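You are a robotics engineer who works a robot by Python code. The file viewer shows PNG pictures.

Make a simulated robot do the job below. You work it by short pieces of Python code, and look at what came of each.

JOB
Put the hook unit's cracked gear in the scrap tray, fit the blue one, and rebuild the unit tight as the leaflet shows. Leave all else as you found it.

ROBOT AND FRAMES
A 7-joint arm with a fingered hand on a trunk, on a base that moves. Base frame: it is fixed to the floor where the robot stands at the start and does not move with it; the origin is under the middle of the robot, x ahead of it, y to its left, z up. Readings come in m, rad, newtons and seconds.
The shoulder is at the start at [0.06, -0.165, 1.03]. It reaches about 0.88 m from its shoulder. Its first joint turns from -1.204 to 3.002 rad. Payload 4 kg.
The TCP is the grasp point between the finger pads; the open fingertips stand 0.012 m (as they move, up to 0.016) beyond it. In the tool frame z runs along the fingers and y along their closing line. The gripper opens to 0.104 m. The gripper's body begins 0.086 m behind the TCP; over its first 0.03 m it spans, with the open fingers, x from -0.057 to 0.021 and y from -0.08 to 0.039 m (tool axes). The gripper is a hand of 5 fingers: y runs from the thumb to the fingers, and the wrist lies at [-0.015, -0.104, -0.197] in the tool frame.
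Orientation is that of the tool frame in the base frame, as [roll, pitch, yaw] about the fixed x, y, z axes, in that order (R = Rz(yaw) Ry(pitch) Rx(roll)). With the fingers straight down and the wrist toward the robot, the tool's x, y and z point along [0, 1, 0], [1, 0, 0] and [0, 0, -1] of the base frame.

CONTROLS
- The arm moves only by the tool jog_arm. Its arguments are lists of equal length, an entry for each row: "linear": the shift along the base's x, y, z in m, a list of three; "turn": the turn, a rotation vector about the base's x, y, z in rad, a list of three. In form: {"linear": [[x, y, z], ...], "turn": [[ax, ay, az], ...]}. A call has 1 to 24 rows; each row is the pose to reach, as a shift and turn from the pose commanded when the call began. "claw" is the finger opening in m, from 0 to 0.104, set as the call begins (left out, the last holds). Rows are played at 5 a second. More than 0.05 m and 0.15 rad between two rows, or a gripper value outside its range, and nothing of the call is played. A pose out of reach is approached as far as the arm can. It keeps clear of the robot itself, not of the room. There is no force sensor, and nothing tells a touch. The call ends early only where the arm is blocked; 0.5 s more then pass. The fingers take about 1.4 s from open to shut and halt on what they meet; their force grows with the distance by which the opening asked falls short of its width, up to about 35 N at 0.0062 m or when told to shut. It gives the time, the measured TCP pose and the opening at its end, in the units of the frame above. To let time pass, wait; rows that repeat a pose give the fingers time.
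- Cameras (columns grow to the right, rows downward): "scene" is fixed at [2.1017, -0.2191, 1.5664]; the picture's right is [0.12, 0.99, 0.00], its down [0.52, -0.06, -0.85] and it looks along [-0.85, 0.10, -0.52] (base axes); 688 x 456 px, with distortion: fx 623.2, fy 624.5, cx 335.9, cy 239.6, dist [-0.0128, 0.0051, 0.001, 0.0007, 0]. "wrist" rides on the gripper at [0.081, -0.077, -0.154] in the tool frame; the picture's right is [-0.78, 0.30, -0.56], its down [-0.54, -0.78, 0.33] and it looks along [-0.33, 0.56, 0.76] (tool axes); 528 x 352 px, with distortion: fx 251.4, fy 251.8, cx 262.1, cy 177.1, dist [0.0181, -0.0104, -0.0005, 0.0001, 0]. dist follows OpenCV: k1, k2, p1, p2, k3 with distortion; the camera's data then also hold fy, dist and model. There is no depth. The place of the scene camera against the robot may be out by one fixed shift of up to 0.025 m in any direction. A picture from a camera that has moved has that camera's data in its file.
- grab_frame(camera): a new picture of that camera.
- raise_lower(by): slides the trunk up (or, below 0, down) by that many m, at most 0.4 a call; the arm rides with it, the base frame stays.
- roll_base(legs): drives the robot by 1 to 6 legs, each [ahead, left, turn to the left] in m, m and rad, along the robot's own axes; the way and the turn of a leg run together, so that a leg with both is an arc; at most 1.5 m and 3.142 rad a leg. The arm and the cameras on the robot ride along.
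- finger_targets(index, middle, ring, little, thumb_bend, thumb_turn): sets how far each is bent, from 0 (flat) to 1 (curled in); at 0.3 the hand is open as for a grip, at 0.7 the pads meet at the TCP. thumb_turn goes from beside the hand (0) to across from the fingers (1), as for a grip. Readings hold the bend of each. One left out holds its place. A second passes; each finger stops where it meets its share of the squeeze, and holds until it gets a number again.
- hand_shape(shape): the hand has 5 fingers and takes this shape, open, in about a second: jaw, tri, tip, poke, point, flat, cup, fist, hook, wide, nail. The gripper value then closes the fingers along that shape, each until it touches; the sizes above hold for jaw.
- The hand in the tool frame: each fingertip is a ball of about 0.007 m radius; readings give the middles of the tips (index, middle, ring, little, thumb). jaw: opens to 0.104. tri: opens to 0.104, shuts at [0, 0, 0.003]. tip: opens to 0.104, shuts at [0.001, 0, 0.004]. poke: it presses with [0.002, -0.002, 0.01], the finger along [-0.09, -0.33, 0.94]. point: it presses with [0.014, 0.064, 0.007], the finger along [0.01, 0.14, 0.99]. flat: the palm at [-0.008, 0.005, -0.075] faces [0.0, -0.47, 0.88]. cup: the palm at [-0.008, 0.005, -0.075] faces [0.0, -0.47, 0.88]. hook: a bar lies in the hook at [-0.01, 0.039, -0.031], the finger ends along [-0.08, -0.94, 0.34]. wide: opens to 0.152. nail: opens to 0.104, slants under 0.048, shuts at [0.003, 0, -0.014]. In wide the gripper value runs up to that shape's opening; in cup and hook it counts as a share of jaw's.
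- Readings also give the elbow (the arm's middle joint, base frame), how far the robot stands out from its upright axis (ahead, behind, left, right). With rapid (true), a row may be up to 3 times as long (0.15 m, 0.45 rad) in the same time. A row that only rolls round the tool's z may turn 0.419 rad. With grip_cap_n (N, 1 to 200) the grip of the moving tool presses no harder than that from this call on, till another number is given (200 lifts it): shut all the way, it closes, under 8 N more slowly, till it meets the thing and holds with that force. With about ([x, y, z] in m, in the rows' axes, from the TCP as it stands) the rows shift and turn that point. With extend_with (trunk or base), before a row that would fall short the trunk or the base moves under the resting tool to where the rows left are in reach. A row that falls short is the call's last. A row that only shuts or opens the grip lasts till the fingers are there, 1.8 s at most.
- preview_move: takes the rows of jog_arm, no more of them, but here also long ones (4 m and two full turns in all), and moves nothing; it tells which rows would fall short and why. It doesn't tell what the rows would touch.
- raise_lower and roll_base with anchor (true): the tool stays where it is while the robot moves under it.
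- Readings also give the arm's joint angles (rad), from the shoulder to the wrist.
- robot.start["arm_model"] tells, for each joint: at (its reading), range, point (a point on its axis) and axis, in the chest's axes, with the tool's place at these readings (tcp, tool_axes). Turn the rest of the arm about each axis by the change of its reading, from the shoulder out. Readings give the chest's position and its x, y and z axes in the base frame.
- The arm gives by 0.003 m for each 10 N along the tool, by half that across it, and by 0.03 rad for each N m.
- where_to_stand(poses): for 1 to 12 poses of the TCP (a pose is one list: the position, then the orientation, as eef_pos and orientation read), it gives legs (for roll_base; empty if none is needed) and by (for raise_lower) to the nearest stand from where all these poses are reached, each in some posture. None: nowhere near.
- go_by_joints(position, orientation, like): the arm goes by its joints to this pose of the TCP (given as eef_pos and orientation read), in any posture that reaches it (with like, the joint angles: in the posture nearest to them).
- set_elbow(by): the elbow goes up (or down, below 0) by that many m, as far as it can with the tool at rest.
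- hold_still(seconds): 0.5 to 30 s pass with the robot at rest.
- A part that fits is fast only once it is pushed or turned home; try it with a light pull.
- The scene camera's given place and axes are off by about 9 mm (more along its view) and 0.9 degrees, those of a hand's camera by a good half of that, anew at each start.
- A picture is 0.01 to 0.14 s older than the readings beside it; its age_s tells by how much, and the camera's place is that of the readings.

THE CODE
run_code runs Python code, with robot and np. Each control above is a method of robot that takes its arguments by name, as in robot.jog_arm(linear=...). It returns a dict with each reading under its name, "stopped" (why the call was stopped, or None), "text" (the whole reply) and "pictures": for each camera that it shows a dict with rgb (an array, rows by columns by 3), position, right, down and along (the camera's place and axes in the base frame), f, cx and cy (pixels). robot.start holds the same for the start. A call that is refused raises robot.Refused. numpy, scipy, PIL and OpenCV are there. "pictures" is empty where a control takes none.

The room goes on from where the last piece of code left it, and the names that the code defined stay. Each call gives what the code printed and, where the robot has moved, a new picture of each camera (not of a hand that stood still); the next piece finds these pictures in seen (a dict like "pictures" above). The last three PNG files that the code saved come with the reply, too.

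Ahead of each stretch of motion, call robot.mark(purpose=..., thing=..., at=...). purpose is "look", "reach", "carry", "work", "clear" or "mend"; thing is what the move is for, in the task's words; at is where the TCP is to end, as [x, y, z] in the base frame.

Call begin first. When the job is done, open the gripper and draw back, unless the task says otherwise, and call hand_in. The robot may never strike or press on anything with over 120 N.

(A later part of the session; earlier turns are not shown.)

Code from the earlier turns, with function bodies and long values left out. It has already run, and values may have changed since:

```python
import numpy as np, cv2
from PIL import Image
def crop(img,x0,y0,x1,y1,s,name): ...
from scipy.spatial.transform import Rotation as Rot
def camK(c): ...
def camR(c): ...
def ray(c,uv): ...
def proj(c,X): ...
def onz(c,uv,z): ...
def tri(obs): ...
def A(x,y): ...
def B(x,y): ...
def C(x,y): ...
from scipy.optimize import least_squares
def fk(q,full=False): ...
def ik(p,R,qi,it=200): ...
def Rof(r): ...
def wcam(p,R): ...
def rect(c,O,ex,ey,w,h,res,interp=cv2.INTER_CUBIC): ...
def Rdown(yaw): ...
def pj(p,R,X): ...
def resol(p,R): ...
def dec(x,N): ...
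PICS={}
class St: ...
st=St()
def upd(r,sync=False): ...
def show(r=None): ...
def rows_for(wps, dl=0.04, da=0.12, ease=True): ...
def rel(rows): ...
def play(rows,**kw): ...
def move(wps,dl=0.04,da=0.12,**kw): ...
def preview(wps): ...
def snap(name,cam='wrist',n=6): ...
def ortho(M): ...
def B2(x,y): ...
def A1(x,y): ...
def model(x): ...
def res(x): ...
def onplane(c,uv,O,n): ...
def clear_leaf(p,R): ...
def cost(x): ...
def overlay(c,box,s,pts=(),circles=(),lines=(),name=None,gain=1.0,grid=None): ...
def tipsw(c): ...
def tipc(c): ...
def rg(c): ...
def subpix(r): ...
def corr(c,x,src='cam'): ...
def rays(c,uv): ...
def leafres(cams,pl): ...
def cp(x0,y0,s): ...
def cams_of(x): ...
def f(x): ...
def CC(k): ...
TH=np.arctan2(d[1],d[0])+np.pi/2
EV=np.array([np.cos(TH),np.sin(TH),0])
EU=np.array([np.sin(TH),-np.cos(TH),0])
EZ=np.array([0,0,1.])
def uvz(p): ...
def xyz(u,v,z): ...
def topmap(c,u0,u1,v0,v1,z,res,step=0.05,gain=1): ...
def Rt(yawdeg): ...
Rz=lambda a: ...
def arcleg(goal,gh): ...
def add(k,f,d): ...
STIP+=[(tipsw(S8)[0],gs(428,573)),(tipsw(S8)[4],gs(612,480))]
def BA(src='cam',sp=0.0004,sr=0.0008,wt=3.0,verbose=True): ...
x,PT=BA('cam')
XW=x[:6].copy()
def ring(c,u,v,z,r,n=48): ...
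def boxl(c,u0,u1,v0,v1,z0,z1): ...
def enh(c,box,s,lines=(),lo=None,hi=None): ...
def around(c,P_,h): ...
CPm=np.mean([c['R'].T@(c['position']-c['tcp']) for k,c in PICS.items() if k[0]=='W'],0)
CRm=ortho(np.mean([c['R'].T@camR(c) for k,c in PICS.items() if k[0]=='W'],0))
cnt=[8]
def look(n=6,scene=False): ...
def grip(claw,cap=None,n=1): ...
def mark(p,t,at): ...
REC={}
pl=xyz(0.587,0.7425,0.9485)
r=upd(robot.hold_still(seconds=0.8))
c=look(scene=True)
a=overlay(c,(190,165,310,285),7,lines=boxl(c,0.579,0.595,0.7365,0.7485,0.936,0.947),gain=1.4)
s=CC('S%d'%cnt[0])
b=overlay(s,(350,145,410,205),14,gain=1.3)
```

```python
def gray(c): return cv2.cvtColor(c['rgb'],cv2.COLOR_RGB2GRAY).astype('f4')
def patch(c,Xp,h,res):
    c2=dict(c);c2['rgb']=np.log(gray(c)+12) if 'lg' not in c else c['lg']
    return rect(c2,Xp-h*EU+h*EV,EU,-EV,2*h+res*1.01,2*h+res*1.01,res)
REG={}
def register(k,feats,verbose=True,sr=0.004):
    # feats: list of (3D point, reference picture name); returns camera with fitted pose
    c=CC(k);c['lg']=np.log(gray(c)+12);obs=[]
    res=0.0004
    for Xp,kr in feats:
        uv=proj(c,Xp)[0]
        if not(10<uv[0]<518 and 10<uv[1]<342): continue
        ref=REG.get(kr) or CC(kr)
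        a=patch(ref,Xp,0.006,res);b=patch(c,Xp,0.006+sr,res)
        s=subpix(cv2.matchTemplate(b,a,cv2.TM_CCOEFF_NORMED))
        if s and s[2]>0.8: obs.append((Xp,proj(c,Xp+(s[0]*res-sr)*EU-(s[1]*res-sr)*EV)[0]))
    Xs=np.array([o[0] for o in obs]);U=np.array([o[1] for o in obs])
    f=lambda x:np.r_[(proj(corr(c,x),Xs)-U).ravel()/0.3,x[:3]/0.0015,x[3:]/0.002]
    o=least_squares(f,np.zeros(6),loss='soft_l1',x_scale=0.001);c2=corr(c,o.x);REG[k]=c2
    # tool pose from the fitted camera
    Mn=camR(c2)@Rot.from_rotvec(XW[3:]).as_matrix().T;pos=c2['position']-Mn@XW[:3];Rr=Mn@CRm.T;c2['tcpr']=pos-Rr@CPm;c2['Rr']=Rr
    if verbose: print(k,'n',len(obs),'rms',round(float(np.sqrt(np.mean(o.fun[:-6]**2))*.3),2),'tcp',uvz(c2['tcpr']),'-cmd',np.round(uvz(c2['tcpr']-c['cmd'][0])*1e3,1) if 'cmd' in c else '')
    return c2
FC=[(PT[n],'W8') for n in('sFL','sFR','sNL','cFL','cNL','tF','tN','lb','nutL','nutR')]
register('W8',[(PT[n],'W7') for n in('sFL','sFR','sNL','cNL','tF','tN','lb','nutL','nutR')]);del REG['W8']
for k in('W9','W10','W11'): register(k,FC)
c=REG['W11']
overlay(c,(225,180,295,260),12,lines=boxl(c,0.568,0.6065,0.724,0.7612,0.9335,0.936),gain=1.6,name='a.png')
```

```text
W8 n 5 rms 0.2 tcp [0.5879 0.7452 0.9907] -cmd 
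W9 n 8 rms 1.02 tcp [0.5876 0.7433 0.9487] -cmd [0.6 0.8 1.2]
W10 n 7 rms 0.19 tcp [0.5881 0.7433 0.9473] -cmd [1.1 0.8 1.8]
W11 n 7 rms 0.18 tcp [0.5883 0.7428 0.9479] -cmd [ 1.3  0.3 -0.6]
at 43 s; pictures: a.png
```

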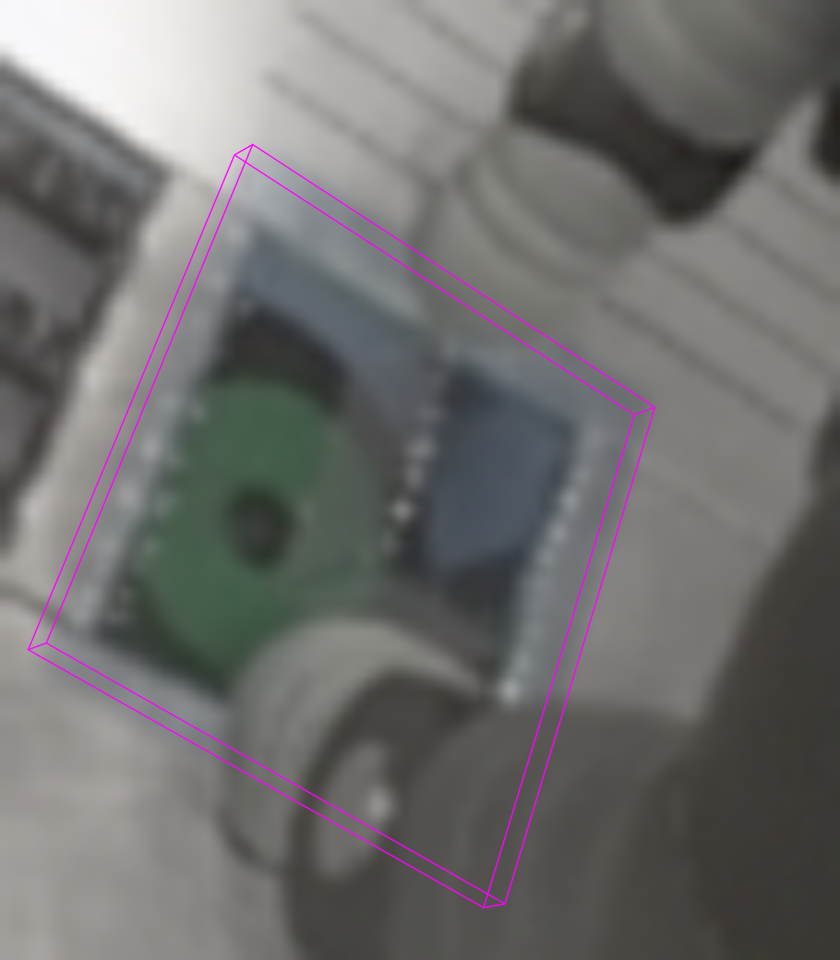

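```python
def Rt(yawdeg,tx=0,ty=0): return Rdown(TH+np.radians(yawdeg))@Rot.from_euler('y',np.radians(ty)).as_matrix()@Rot.from_euler('x',np.radians(tx)).as_matrix()
pl=xyz(0.5865,0.7422,0.9500)
mark('mend','clear lid',pl)
move([(pl,Rt(-90,-4))],claw=0.03)
grip(0.0,12)
c=look(scene=True);c=register('W%d'%cnt[0],FC)
a=overlay(c,(190,165,310,285),7,lines=boxl(c,0.5795,0.5945,0.7365,0.7485,0.936,0.947),gain=1.4)
s=CC('S%d'%cnt[0]);b=overlay(s,(350,145,410,205),14,gain=1.3)
Image.fromarray(np.hstack([a,b])).save('a.png')
```

```text
t 43.6 stop None pos [0.9465, -0.0009, 0.951] err mm [ 0.5 -0.4  1. ] rot err [ 0.    -0.001  0.003] gap 0.03 q [1.538, 0.799, -1.981, 1.955, -2.019, 1.854, -0.356] elbow [0.9261, -0.2034, 1.2672] chest [0.4419, -0.0874, 1.2834]
gap 0.0155 bend [0.65, 0.97, 0.99, 1.0, 0.63, 1.0] None
W12 cmd [0.5865 0.7422 0.95  ] eef-cmd [0.8 0.2 1. ] cam-cmd [ 1.2 -0.   0.6] rot [ 1. -0. -1.] gap 0.0155 tips [0.0012, 0.0136, 0.0037] [-0.001, -0.018, 0.0032]
W12 n 7 rms 0.36 tcp [0.5881 0.7429 0.9506] -cmd [1.6 0.7 0.6]
at 45 s; pictures: scene, wrist, a.png
```

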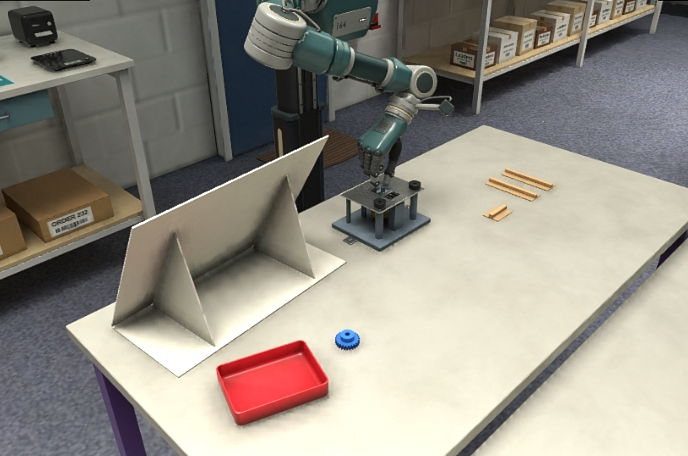

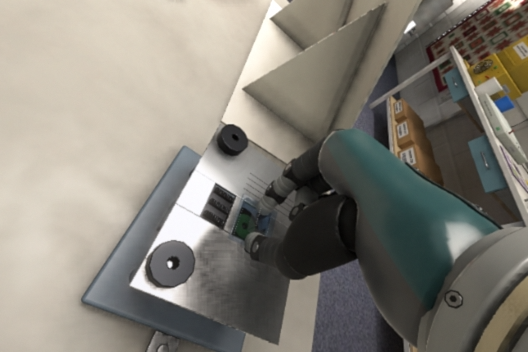

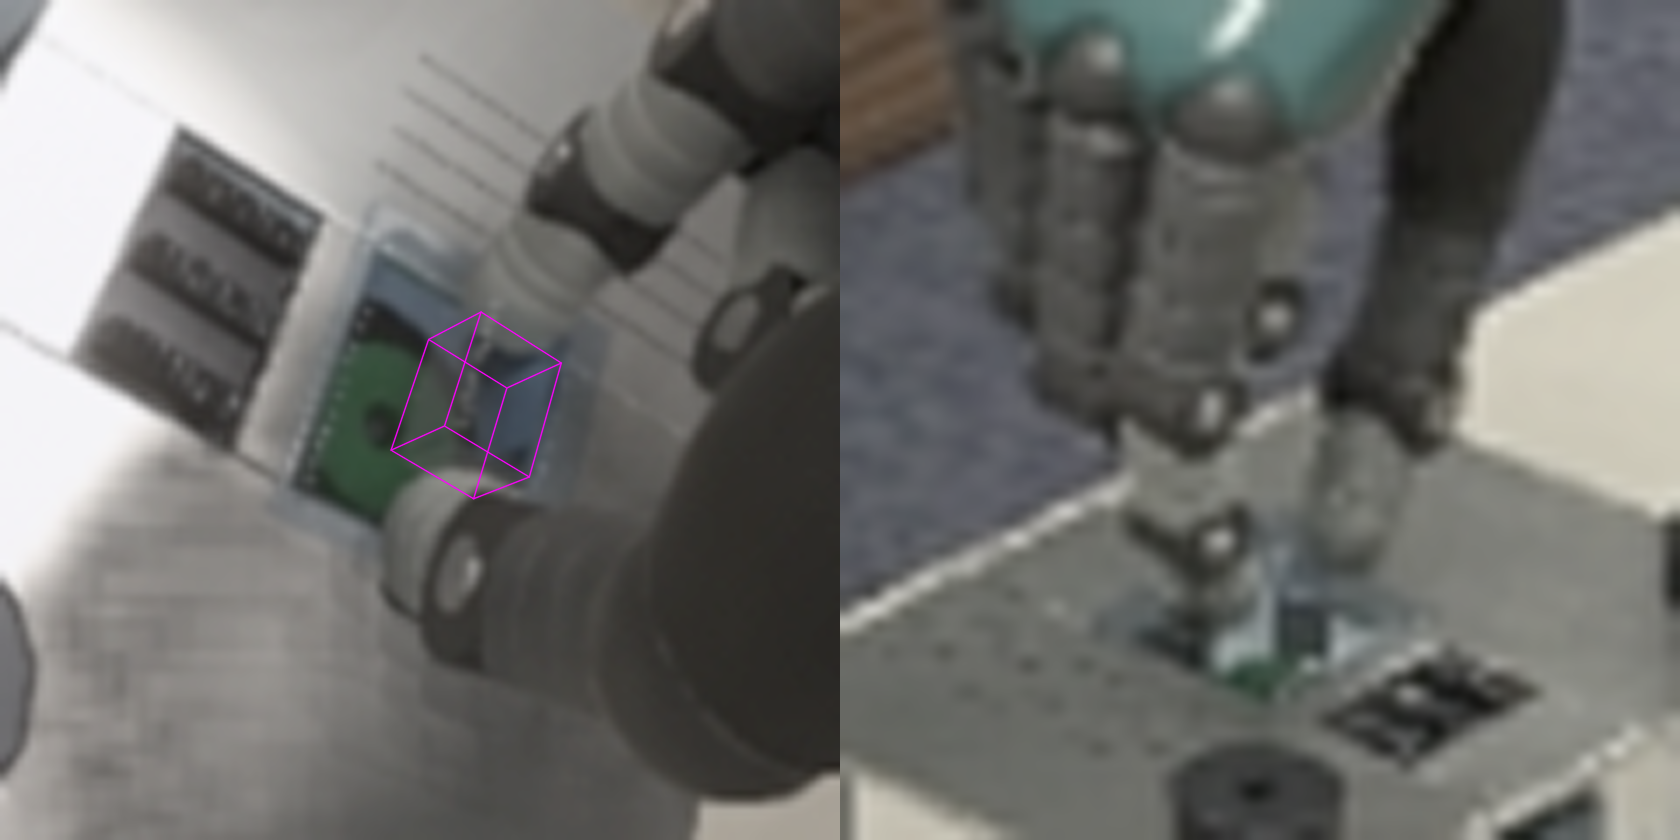

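```python
REC['lid']=dict(p=st.p.copy(),R=st.R.copy(),pic=cnt[0],gap=st.r['finger_gap'])
mark('carry','clear lid',xyz(0.28,0.64,0.868))
move([(pl+0.008*EZ,st.R),(pl+0.035*EZ,st.R)],dl=0.009)
c=look(scene=True)
a=overlay(c,(190,165,310,285),7,gain=1.4)
s=CC('S%d'%cnt[0]);b=overlay(s,(350,140,410,200),14,gain=1.3)
Image.fromarray(np.hstack([a,b])).save('a.png')
```

```text
t 46.5 stop None pos [0.9464, -0.0015, 0.9862] err mm [ 0.4 -1.   1.2] rot err [ 0.001 -0.001  0.003] gap 0.0154 q [1.639, 0.805, -2.016, 1.993, -1.948, 1.864, -0.356] elbow [0.9265, -0.2047, 1.2985] chest [0.4406, -0.0864, 1.2899]
W13 cmd [0.5865 0.7422 0.985 ] eef-cmd [ 1.1 -0.3  1.2] cam-cmd [ 0.2 -1.2  1.4] rot [1. 1. 2.] gap 0.0154 tips [0.0015, 0.012, 0.003] [-0.0011, -0.0145, 0.0018]
at 47 s; pictures: scene, wrist, a.png
```

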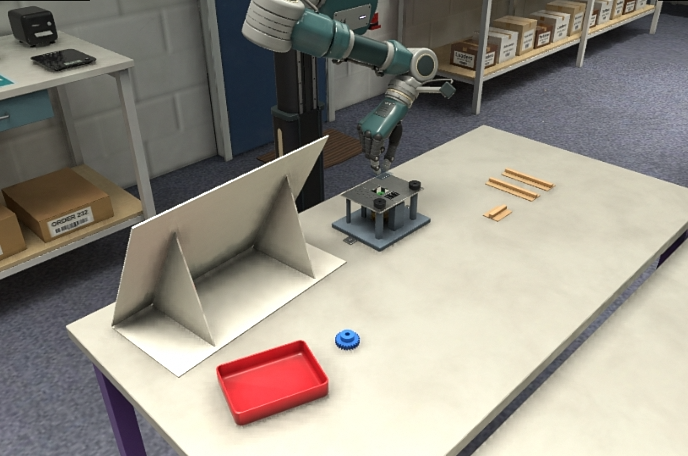

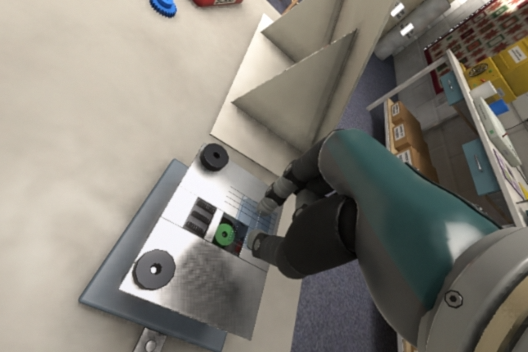

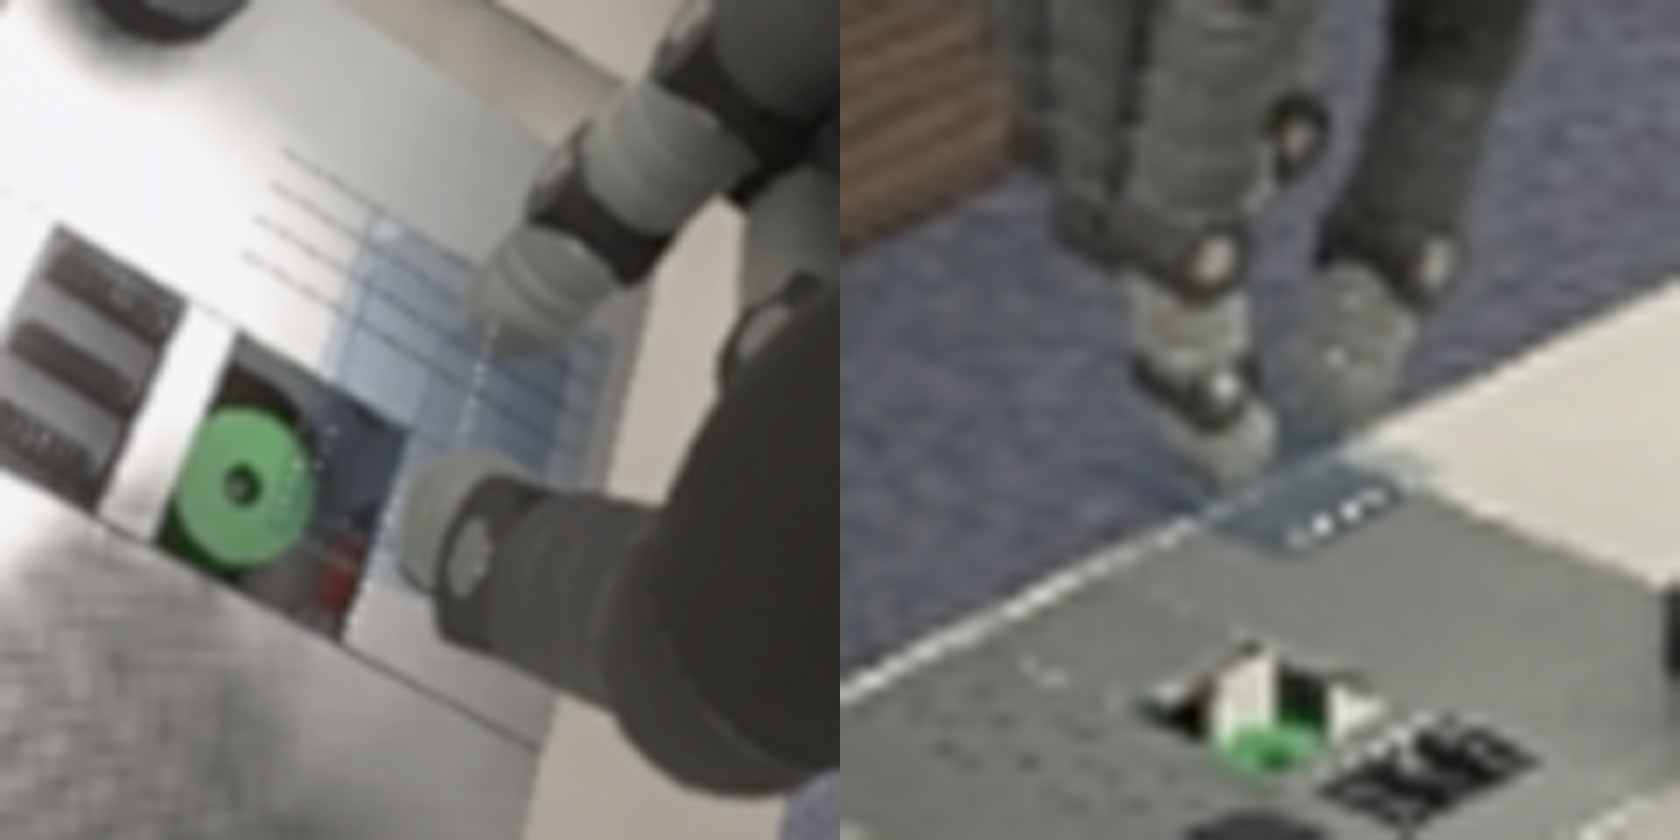

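```python
R_=st.R.copy();spot=xyz(0.28,0.645,0.870)
wp=[(xyz(0.45,0.70,0.98),R_),(xyz(0.30,0.652,0.92),R_),(spot+0.012*EZ,R_)]
rr=preview(wp+[(spot,R_)])
if 'every row' in rr['text']:
    move(wp)
    move([(spot,R_)],dl=0.005)
    c=look(scene=True)
    a=overlay(c,(190,165,310,285),7,gain=1.0)
    s=CC('S%d'%cnt[0]);b=overlay(s,around(s,spot,30),14,gain=1.0)
    Image.fromarray(np.hstack([a,b])).save('a.png')
```

```text
every row is in reach
fingertips at the last pose, as now bent (base frame): [[0.688, 0.17, 0.869], [0.669, 0.18, 0.928], [0.654, 0.171, 0.936], [0.644, 0.165, 0.941], [0.67, 0.19, 0.868]]
t 49.6 stop None pos [0.6785, 0.1806, 0.8829] err mm [-1.3  0.7  0.9] rot err [ 0.001 -0.001  0.003] gap 0.0154 q [1.246, -0.063, -1.918, 1.595, -1.78, 1.974, 0.206] elbow [0.8116, 0.0498, 1.1725] chest [0.4402, -0.085, 1.2865]
t 50.7 stop None pos [0.68, 0.18, 0.8696] err mm [ 0.2  0.1 -0.4] rot err [-0.001 -0.001  0.003] gap 0.0154 q [1.175, -0.049, -1.881, 1.567, -1.862, 2.009, 0.176] elbow [0.8098, 0.043, 1.1566] chest [0.4405, -0.0853, 1.2898]
W14 cmd [0.28  0.645 0.87 ] eef-cmd [ 0.   0.3 -0.4] cam-cmd [-0.6 -2.5  1.1] rot [-1. -1.  1.] gap 0.0154 tips [0.0015, 0.012, 0.003] [-0.0011, -0.0145, 0.0018]
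at 51 s; pictures: scene, wrist, a.png
```

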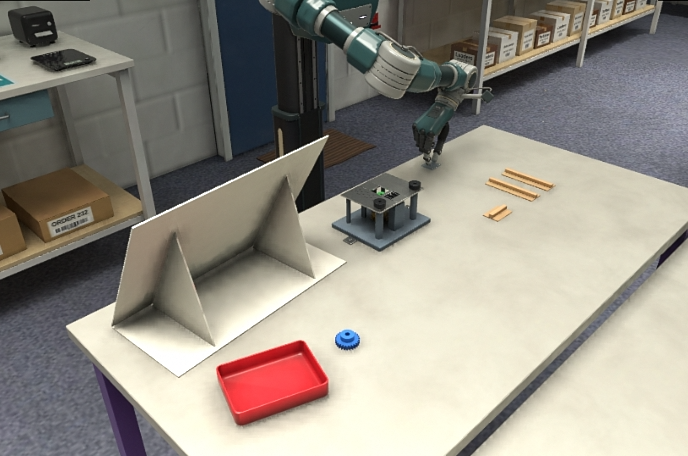

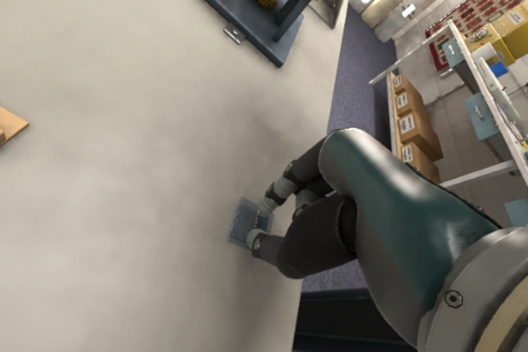

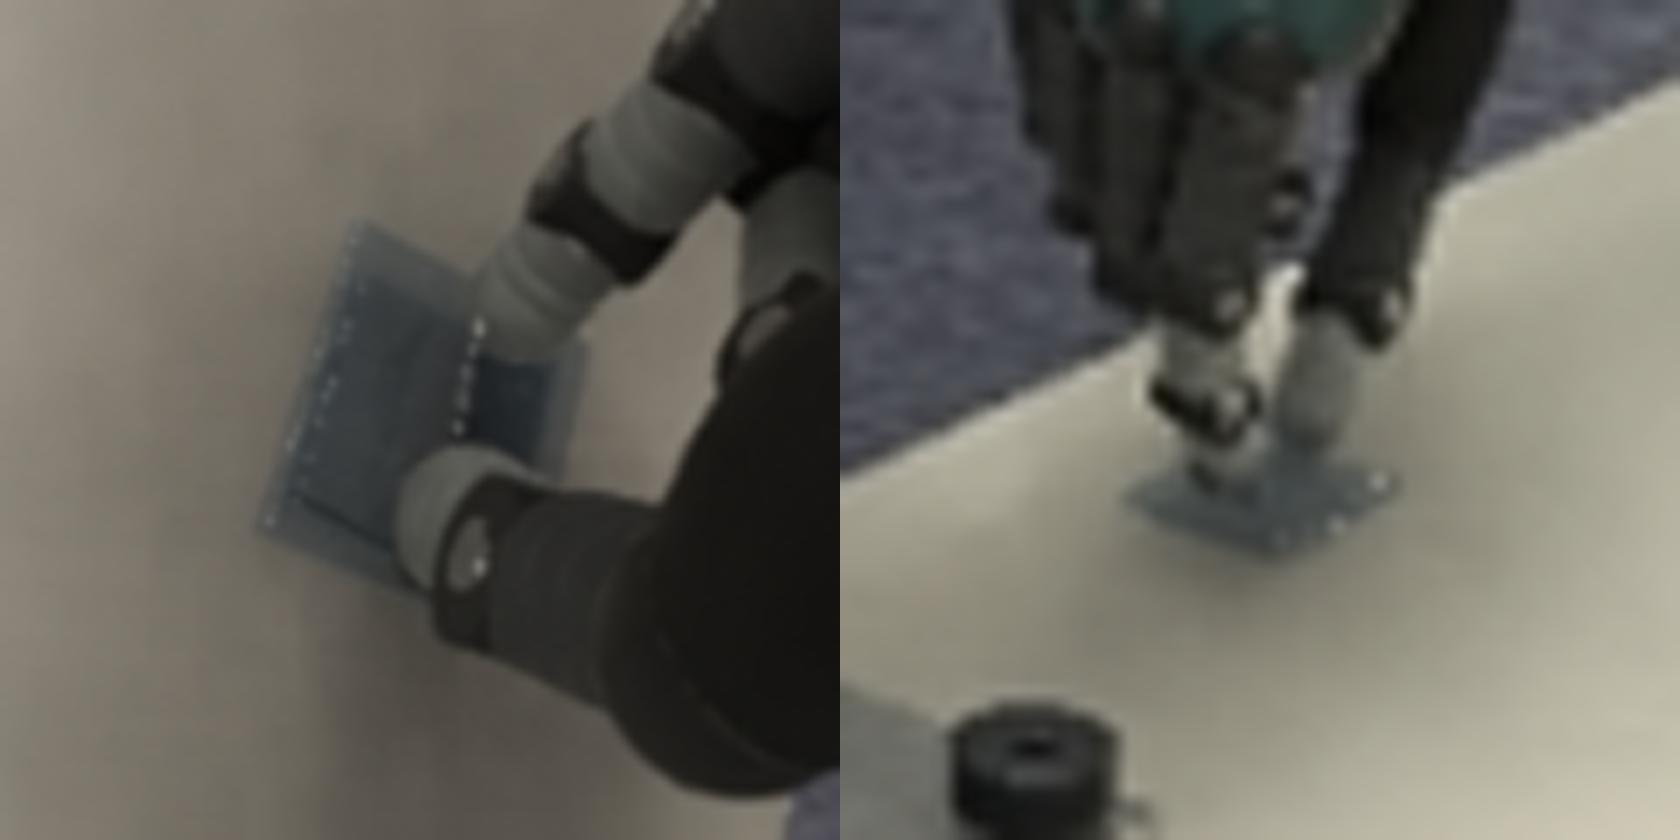

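```python
REC['lid'].update(spot=st.p.copy(),Rs=st.R.copy())
mark('clear','clear lid',st.p+0.04*EZ)
grip(0.034)
c=look();REC['lid']['pic_rel']=cnt[0]
overlay(c,(190,165,310,285),7,gain=1.0,name='a.png')
move([(st.p+0.035*EZ,Rt(-86,-3))],dl=0.02)
PC=np.array([0.0003,-0.0013,0.003])
def pin(u,v,z,R,pc=PC): return xyz(u,v,z)-R@pc
NL=(0.5309,0.7914);NR=(0.6434,0.7914)
for N in(NL,NR):
    ys=[-90,-110,-130,-150,-170]
    print(N,ys);preview([(xyz(0.45,0.75,1.0),Rt(-90))]+[(pin(*N,0.9435,Rt(y,-2)),Rt(y,-2)) for y in ys])
    ys=[-60,-30,-10,0,10,20,30,40]
    print(N,ys);preview([(xyz(0.45,0.75,1.0),Rt(-90))]+[(pin(*N,0.9435,Rt(y,-2)),Rt(y,-2)) for y in ys])
```

```text
gap 0.0355 bend [0.56, 0.94, 0.96, 0.97, 0.56, 1.0] None
W15 cmd [0.28  0.645 0.87 ] eef-cmd [-0.2  0.7 -0.8] cam-cmd [-0.8 -2.   0.7] rot [ 0. -0.  1.] gap 0.0355 tips [0.0003, 0.0239, 0.0042] [-0.0011, -0.0242, 0.0035]
t 53.1 stop None pos [0.6807, 0.1787, 0.906] err mm [ 0.9 -1.2  1. ] rot err [-0.002  0.001 -0.002] gap 0.0355 q [1.265, -0.031, -1.874, 1.674, -1.801, 2.016, 0.171] elbow [0.82, 0.0468, 1.183] chest [0.4406, -0.0853, 1.2913]
(0.5309, 0.7914) [-90, -110, -130, -150, -170]
every row is in reach
fingertips at the last pose, as now bent (base frame): [[0.933, 0.054, 0.944], [0.946, 0.083, 0.995], [0.936, 0.096, 1.002], [0.929, 0.104, 1.009], [0.966, 0.091, 0.943]]
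(0.5309, 0.7914) [-60, -30, -10, 0, 10, 20, 30, 40]
every row is in reach
fingertips at the last pose, as now bent (base frame): [[0.956, 0.098, 0.944], [0.958, 0.067, 0.995], [0.973, 0.06, 1.002], [0.984, 0.057, 1.009], [0.946, 0.05, 0.943]]
(0.6434, 0.7914) [-90, -110, -130, -150, -170]
every row is in reach
fingertips at the last pose, as now bent (base frame): [[1.003, -0.034, 0.944], [1.016, -0.006, 0.995], [1.006, 0.007, 1.002], [0.999, 0.016, 1.009], [1.035, 0.003, 0.943]]
(0.6434, 0.7914) [-60, -30, -10, 0, 10, 20, 30, 40]
would fall short: row 9 (row 9: joint 3, 7 at its end (1 is at the shoulder); short by 0.001 m and 0.209 rad; another posture of the arm reaches the last pose; with extend_with the robot looks for a place from which the rows are in reach)
fingertips at the last pose, as now bent (base frame): [[1.025, 0.01, 0.944], [1.028, -0.021, 0.995], [1.043, -0.028, 1.002], [1.054, -0.031, 1.009], [1.015, -0.038, 0.943]]
at 53 s; pictures: scene, wrist, a.png
```

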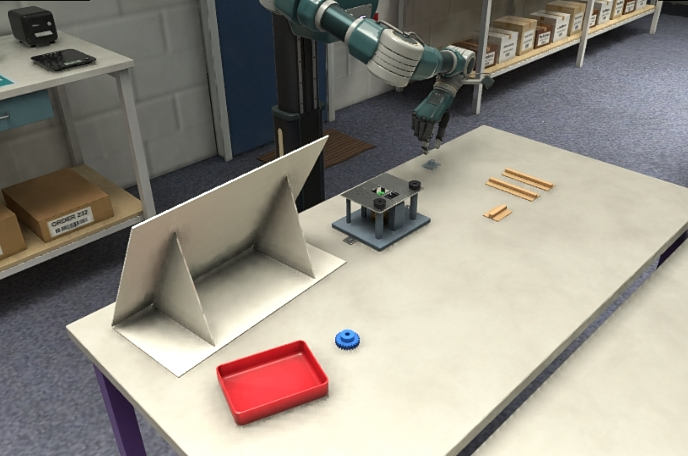

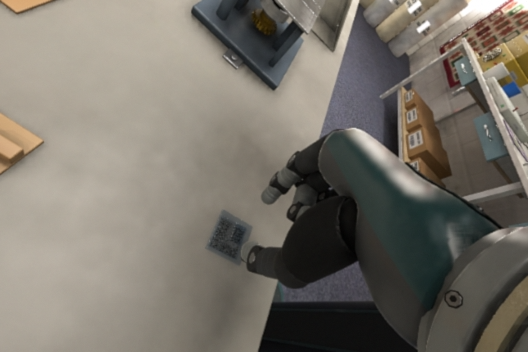

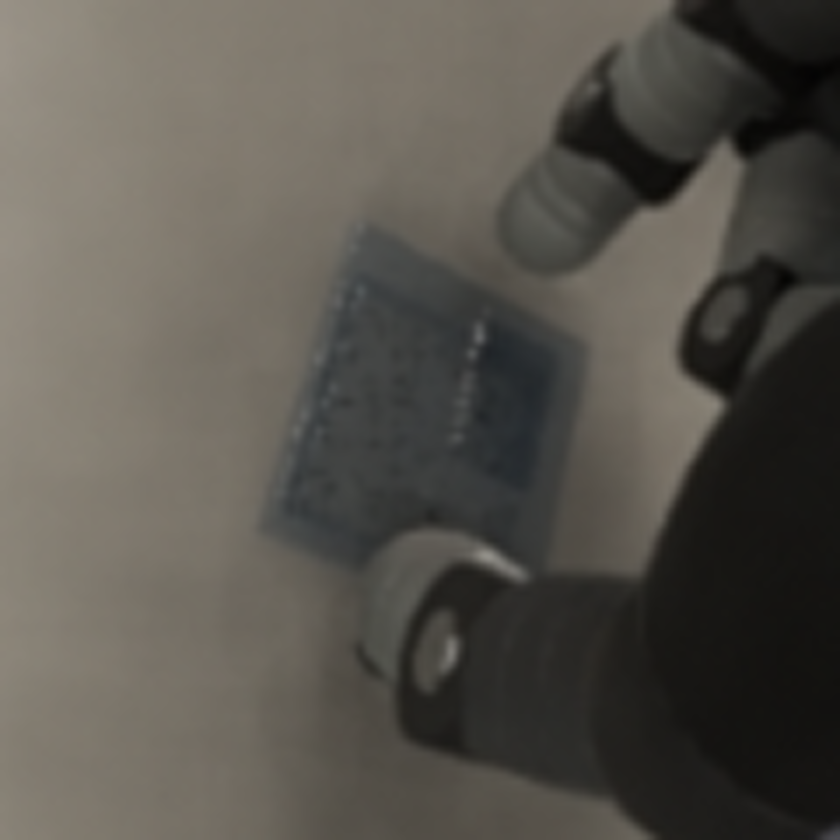

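```python
ZN=0.9435
Ra=Rt(-160,-2);pa=pin(*NL,ZN,Ra)
mark('reach','left thumb nut',pa)
move([(xyz(0.36,0.70,0.97),Rt(-105,-2)),(xyz(0.48,0.77,0.99),Rt(-140,-2)),(pa+0.028*EZ,Ra)],claw=0.044)
c=look(scene=True);c=register('W%d'%cnt[0],FC)
a=overlay(c,(170,155,310,295),6,lines=[ring(c,*NL,z,0.013) for z in(0.937,0.947)],gain=1.3)
s=CC('S%d'%cnt[0]);b=overlay(s,around(s,pa,30),14,gain=1.3)
Image.fromarray(np.hstack([a,b])).save('a.png')
```

```text
t 56.3 stop None pos [0.9494, 0.0703, 0.9747] err mm [ 0.2 -2.5  0.2] rot err [ 0.003  0.003 -0.003] gap 0.0437 q [1.607, 0.539, -2.009, 1.304, -1.176, 1.812, 0.365] elbow [0.9187, -0.1176, 1.2878] chest [0.4418, -0.0875, 1.2873]
W16 cmd [0.531  0.7902 0.9745] eef-cmd [ 2.  -1.4  0.2] cam-cmd [-0.1 -2.2 -0.8] rot [-0.  4. -5.] gap 0.0437 tips [0.0005, 0.0288, 0.0039] [0.0005, -0.0303, 0.0033]
W16 n 5 rms 0.51 tcp [0.5316 0.7878 0.9756] -cmd [ 0.5 -2.3  1. ]
at 56 s; pictures: scene, wrist, a.png
```

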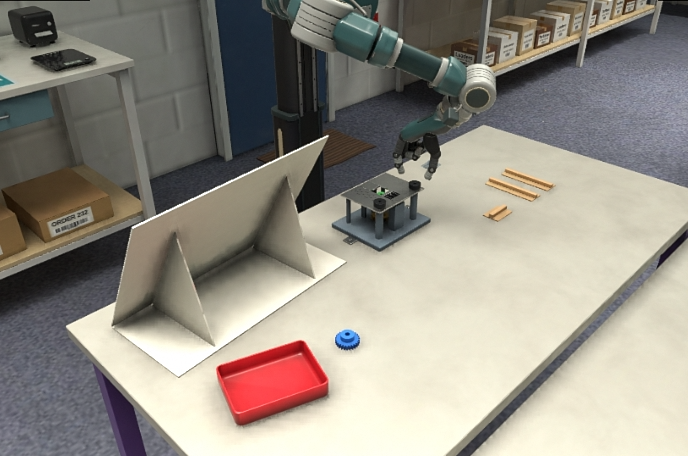

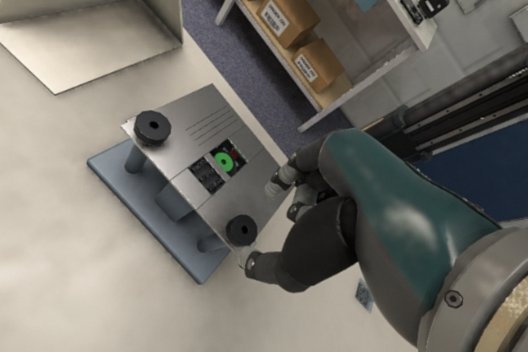

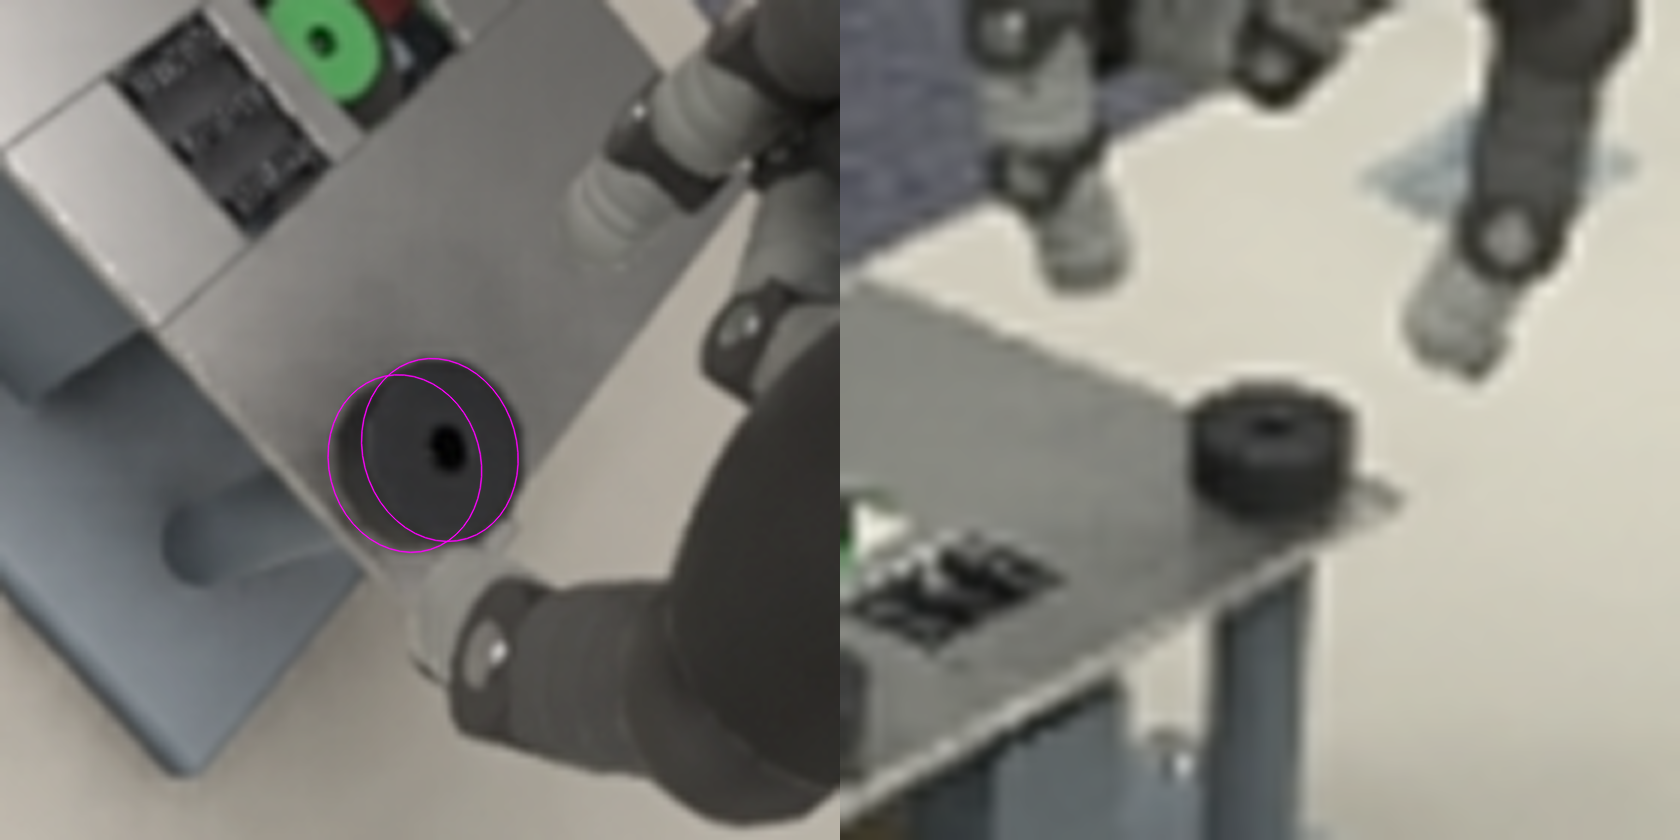

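```python
overlay(CC('W16'),(40,70,290,295),6,name='a.png',grid=20,gain=1.3)
s=CC('S16');overlay(s,(385,90,475,195),12,circles=tipc(s),name='b.png',gain=1.5)
overlay(CC('W16'),(225,120,365,305),7,name='c.png',circles=tipc(CC('W16')),gain=1.7)
```

```text
at 56 s; pictures: a.png, b.png, c.png
```

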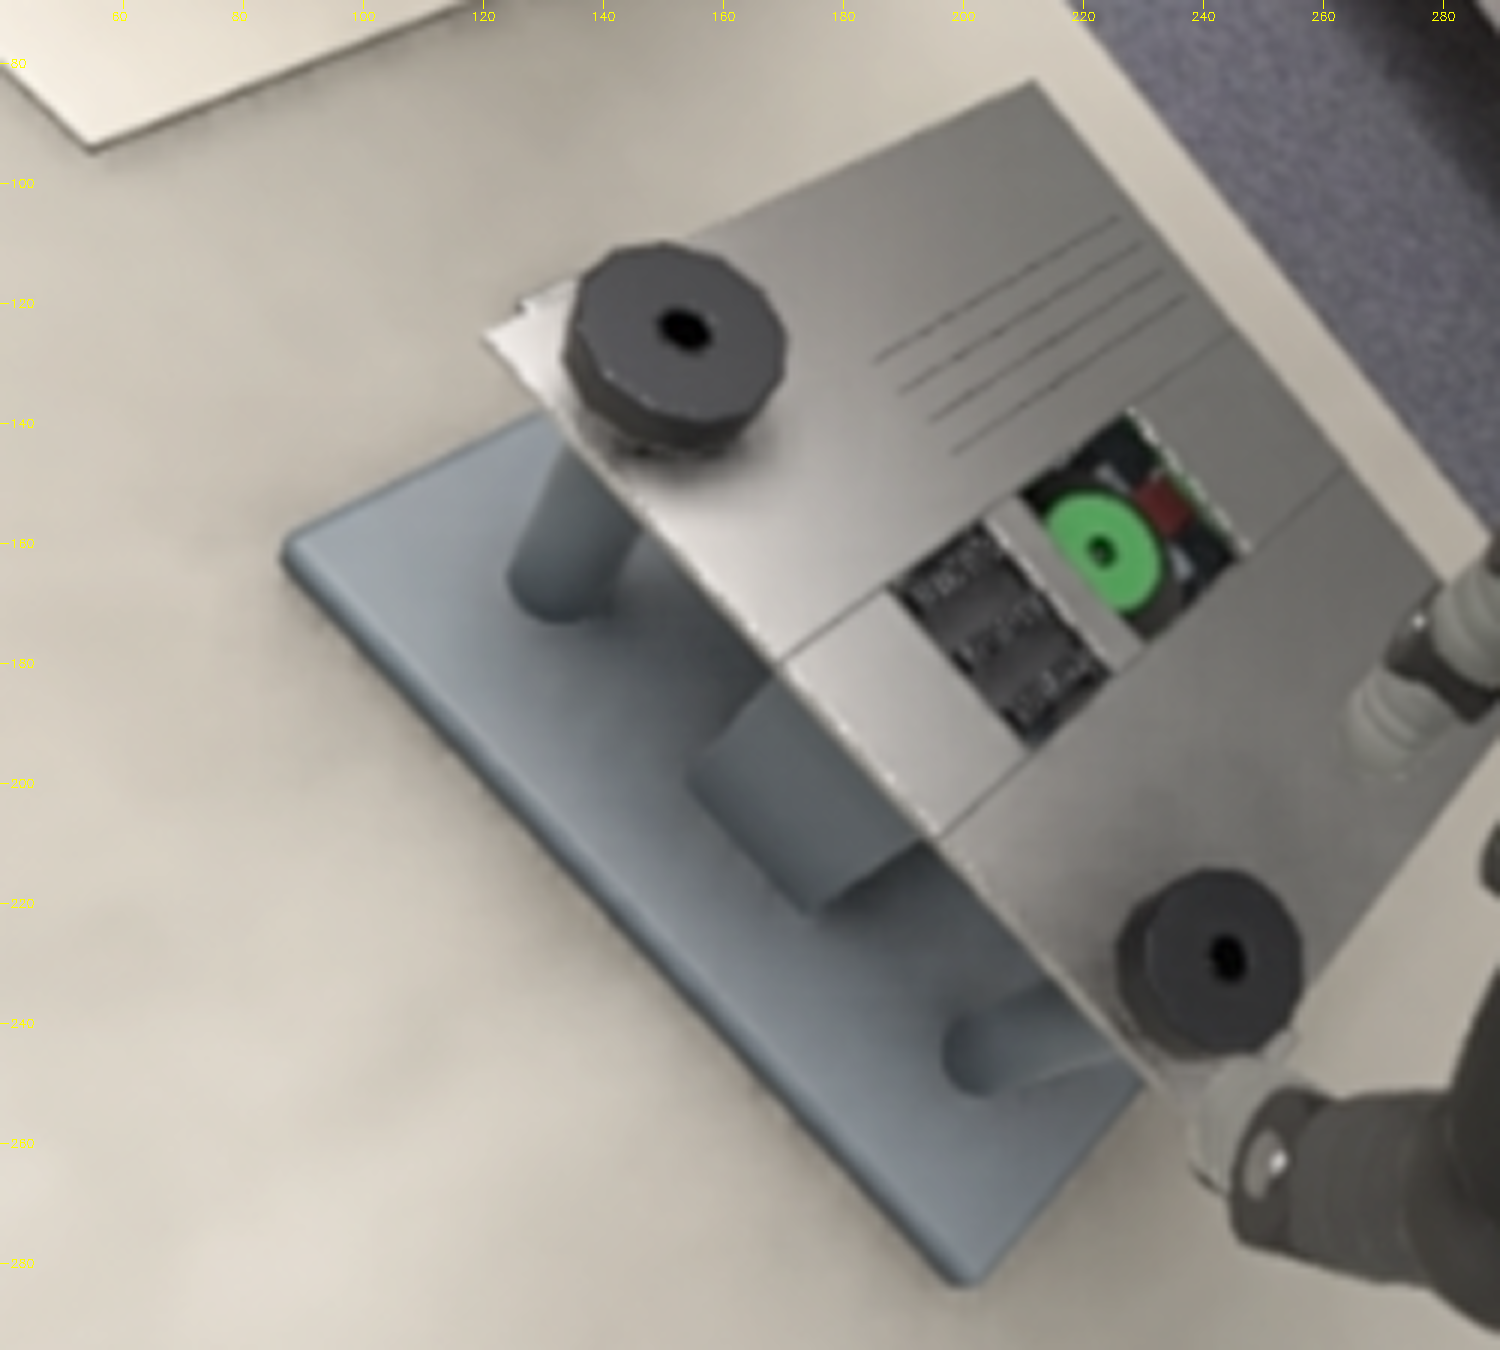

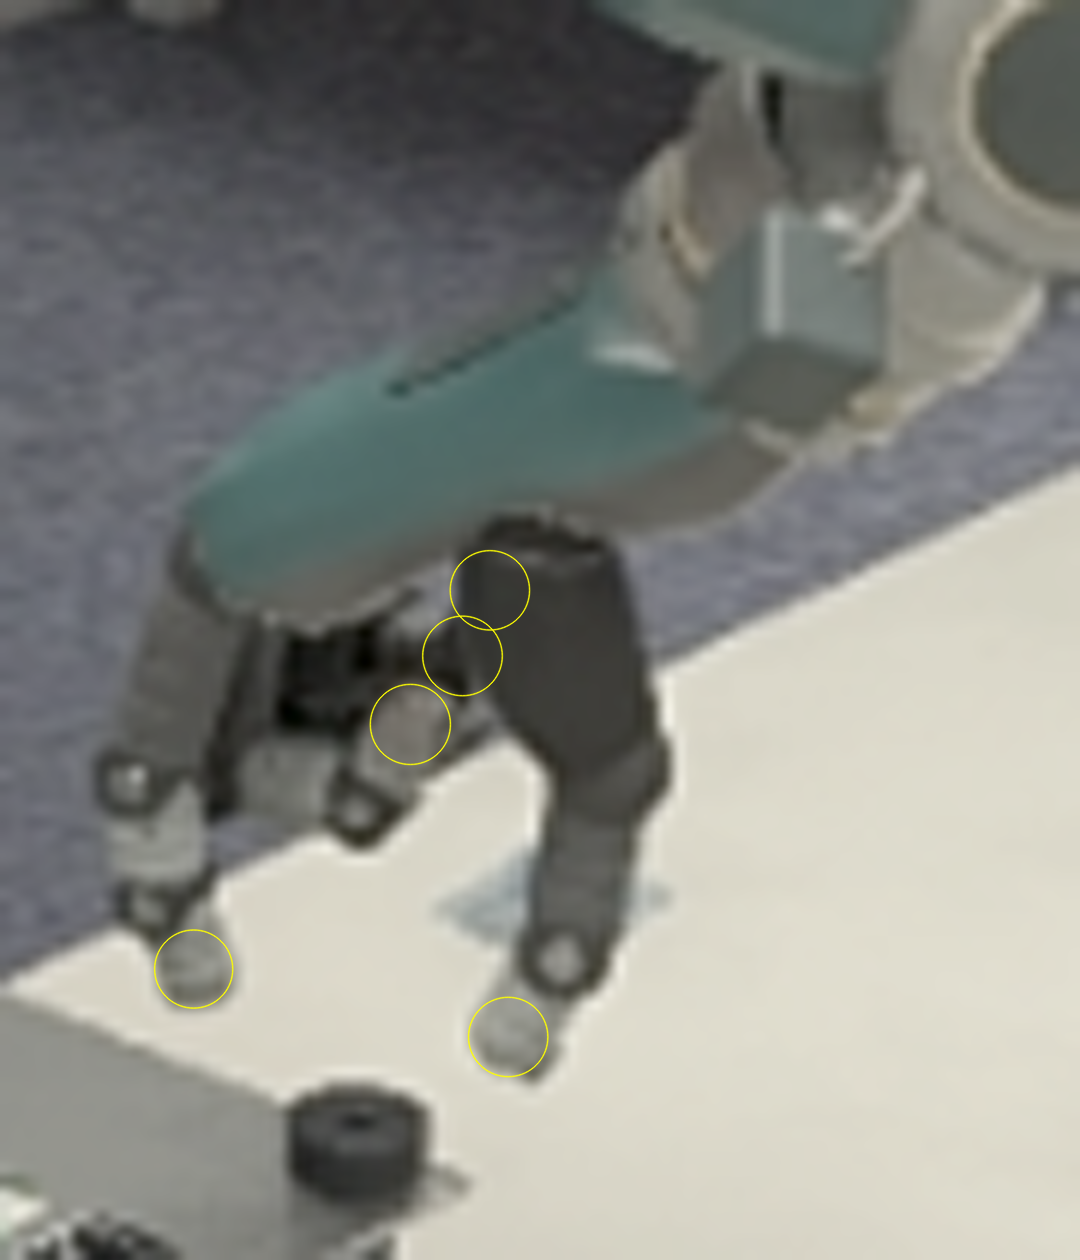

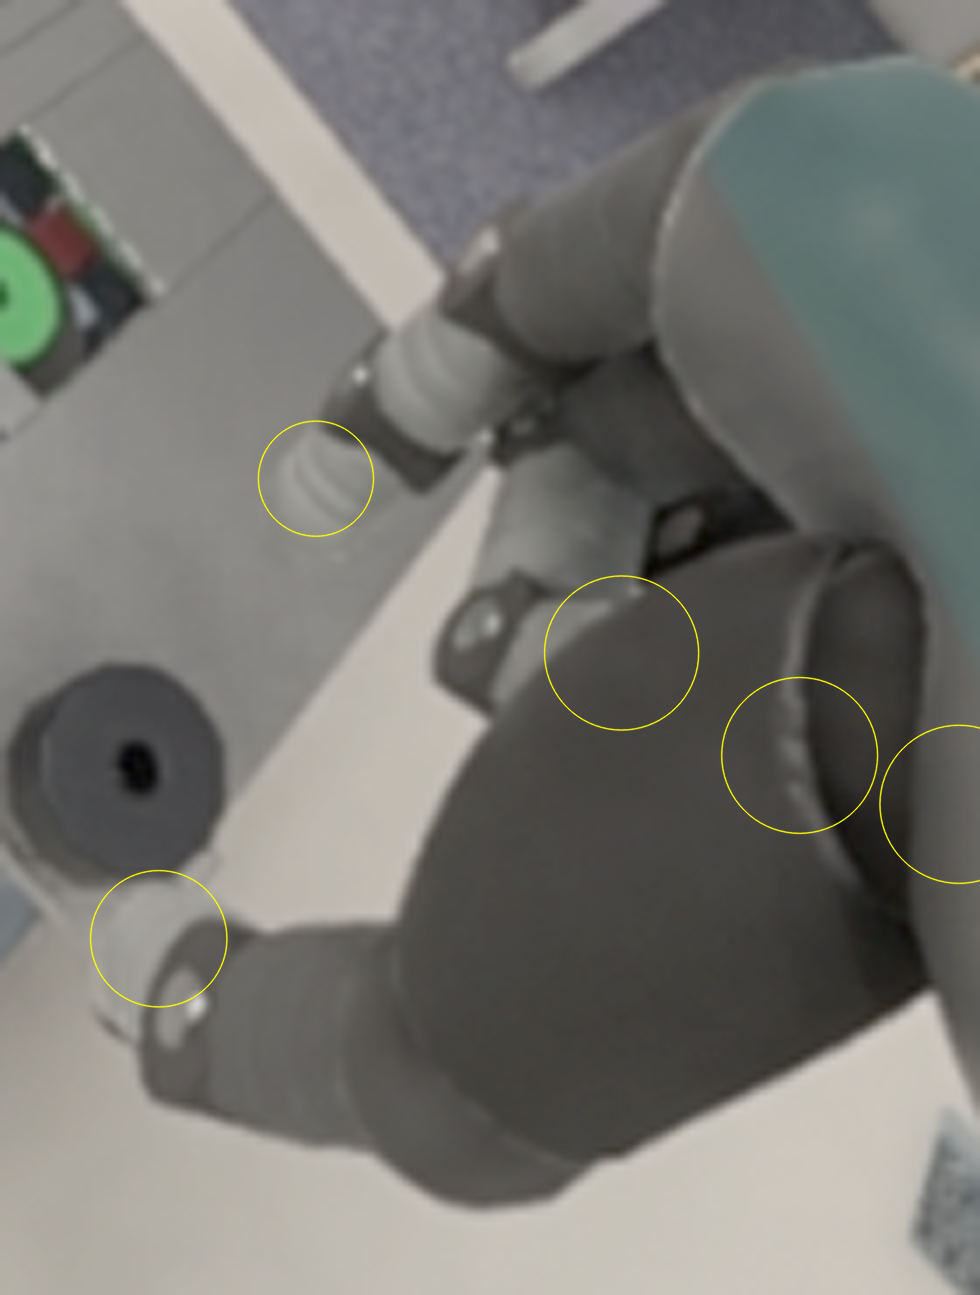

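```python
add('W16',cp(40,70,6),dict(nutR=(685,330),nutL=(1227,957),cFR=(482,336),cNR=(1033,80),sFR=(887,585),sFL=(1030,752),sNR=(980,515),sNL=(1114,677),wFR=(1017,494),wFL=(1147,644),wNR=(1128,408),wNL=(1246,556),lb=(92,152)))
g=cp(385,90,12);STIP+=[(tipsw(PICS['S16'])[0],g(193,970)),(tipsw(PICS['S16'])[4],g(508,1037))]
x,PT=BA('cam',sp=0.0007,sr=0.0012,verbose=False)
xe,PTe=BA('eef',sp=0.0007,sr=0.0012,verbose=False)
print(x[15:15+48].reshape(-1,6)*1e3)
for n in('nutL','nutR','cFL','cFR','cNL','cNR','sFL','sNR','wFL','wNR','tF','lb'): print(n,uvz(PT[n]),uvz(PTe[n]))
```

```text
cam cost 47.29174082674033 XW [-0.0024  0.003  -0.0074  0.0014  0.0019 -0.0022] sd [0.0007 0.0008 0.0009 0.002  0.0016 0.0019] XS [ 0.0095  0.0084 -0.0194 -0.0197 -0.0173  0.005 ]
[array([ 0.3, -2.6]), array([ 1.9, -0.6]), array([-0.6, -1.6]), array([-0.8, -1.8])]
eef cost 47.86081199170288 XW [-0.0015  0.0023 -0.0068  0.0006  0.0018 -0.0025] sd [0.0007 0.0008 0.0009 0.0021 0.0017 0.0019] XS [ 0.0079  0.0086 -0.0191 -0.0194 -0.0164  0.0052]
[array([ 0.1, -1.9]), array([1.6, 0.2]), array([-0.5, -1.8]), array([-1. , -1.3])]
[[ 0.335  -0.027  -0.0265 -0.1443  0.4297  0.2874]
 [ 0.0641 -0.426  -0.2343  0.0268 -0.1288  0.6427]
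 [ 0.0212  0.1972 -0.7615 -0.2159 -0.0648  0.3639]
 [ 0.3163  0.1969  0.2948  1.1972 -0.0386 -0.38  ]
 [-0.9511  0.1285 -0.0542 -1.0909 -0.1208 -0.3211]
 [ 0.2612 -0.1323  0.3806  0.352   0.2704 -0.2016]
 [-0.4564  0.3907 -0.1021  0.0965 -0.2219 -0.1006]
 [-0.0766  0.1237  0.1422 -0.3634 -0.0769 -0.267 ]]
nutL [0.5308 0.7917 0.9471] [0.5318 0.7919 0.948 ]
nutR [0.643  0.7918 0.948 ] [0.644  0.7921 0.9487]
cFL [0.514  0.8057 0.9336] [0.5151 0.8059 0.9344]
cFR [0.6594 0.806  0.9332] [0.6604 0.8062 0.9338]
cNL [0.514  0.6938 0.9327] [0.5152 0.6943 0.9337]
cNR [0.6602 0.6943 0.9334] [0.6611 0.6949 0.9341]
sFL [0.5708 0.7864 0.9349] [0.5718 0.7866 0.9357]
sNR [0.6028 0.7656 0.9343] [0.6037 0.7659 0.9351]
wFL [0.5707 0.7577 0.9344] [0.5717 0.758  0.9352]
wNR [0.6028 0.728  0.9339] [0.6038 0.7284 0.9347]
tF [0.4804 0.7573 0.8502] [0.4817 0.7575 0.8513]
lb [0.7454 0.7974 0.8521] [0.7466 0.7977 0.8523]
at 56 s; pictures: none, as the robot has not moved
```

```python
XW=x[:6].copy();XS=x[9:15].copy();NL=(0.531,0.7917);NR=(0.6432,0.7918)
FC=[(PT[n],'W8') for n in('sFL','sFR','sNL','cFL','cNL','tF','tN','lb','nutL','nutR')]+[(PT[n],'W16') for n in('cNR','cFR')]
pa=pin(NL[0]-0.0005,NL[1]+0.0015,ZN,Ra)
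move([(pa,Ra)],dl=0.012)
grip(0.0,25)
def view(P_,lines=lambda c:(),box=(190,160,310,280),gain=1.4,name='a.png',h=30,reg=None):
    c=look(scene=True)
    if reg: c=register('W%d'%cnt[0],reg)
    a=overlay(c,box,7,lines=lines(c),gain=gain)
    s=CC('S%d'%cnt[0]);b=overlay(s,around(s,P_,h),420//h,gain=1.3)
    Image.fromarray(np.hstack([a,b])).save(name);return c
c=view(pa,lambda c:[ring(c,*NL,z,0.013) for z in(0.937,0.947)],reg=FC)
```

```text
t 57.6 stop None pos [0.9515, 0.0728, 0.9473] err mm [ 1.1 -1.4  0.8] rot err [ 0.003  0.003 -0.002] gap 0.0437 q [1.555, 0.517, -2.016, 1.257, -1.199, 1.777, 0.342] elbow [0.92, -0.1112, 1.2733] chest [0.4418, -0.0875, 1.2873]
gap 0.0171 bend [0.63, 0.96, 0.98, 0.99, 0.62, 1.0] None
W17 cmd [0.5306 0.792  0.9465] eef-cmd [ 2.1 -0.1  0.7] cam-cmd [-1.3 -2.5 -0.4] rot [-2.  5. -3.] gap 0.0171 tips [0.0001, 0.0156, 0.0036] [0.0, -0.0186, 0.0027]
W17 n 6 rms 0.42 tcp [0.5308 0.7892 0.9468] -cmd [ 0.2 -2.8  0.2]
at 59 s; pictures: scene, wrist, a.png
```

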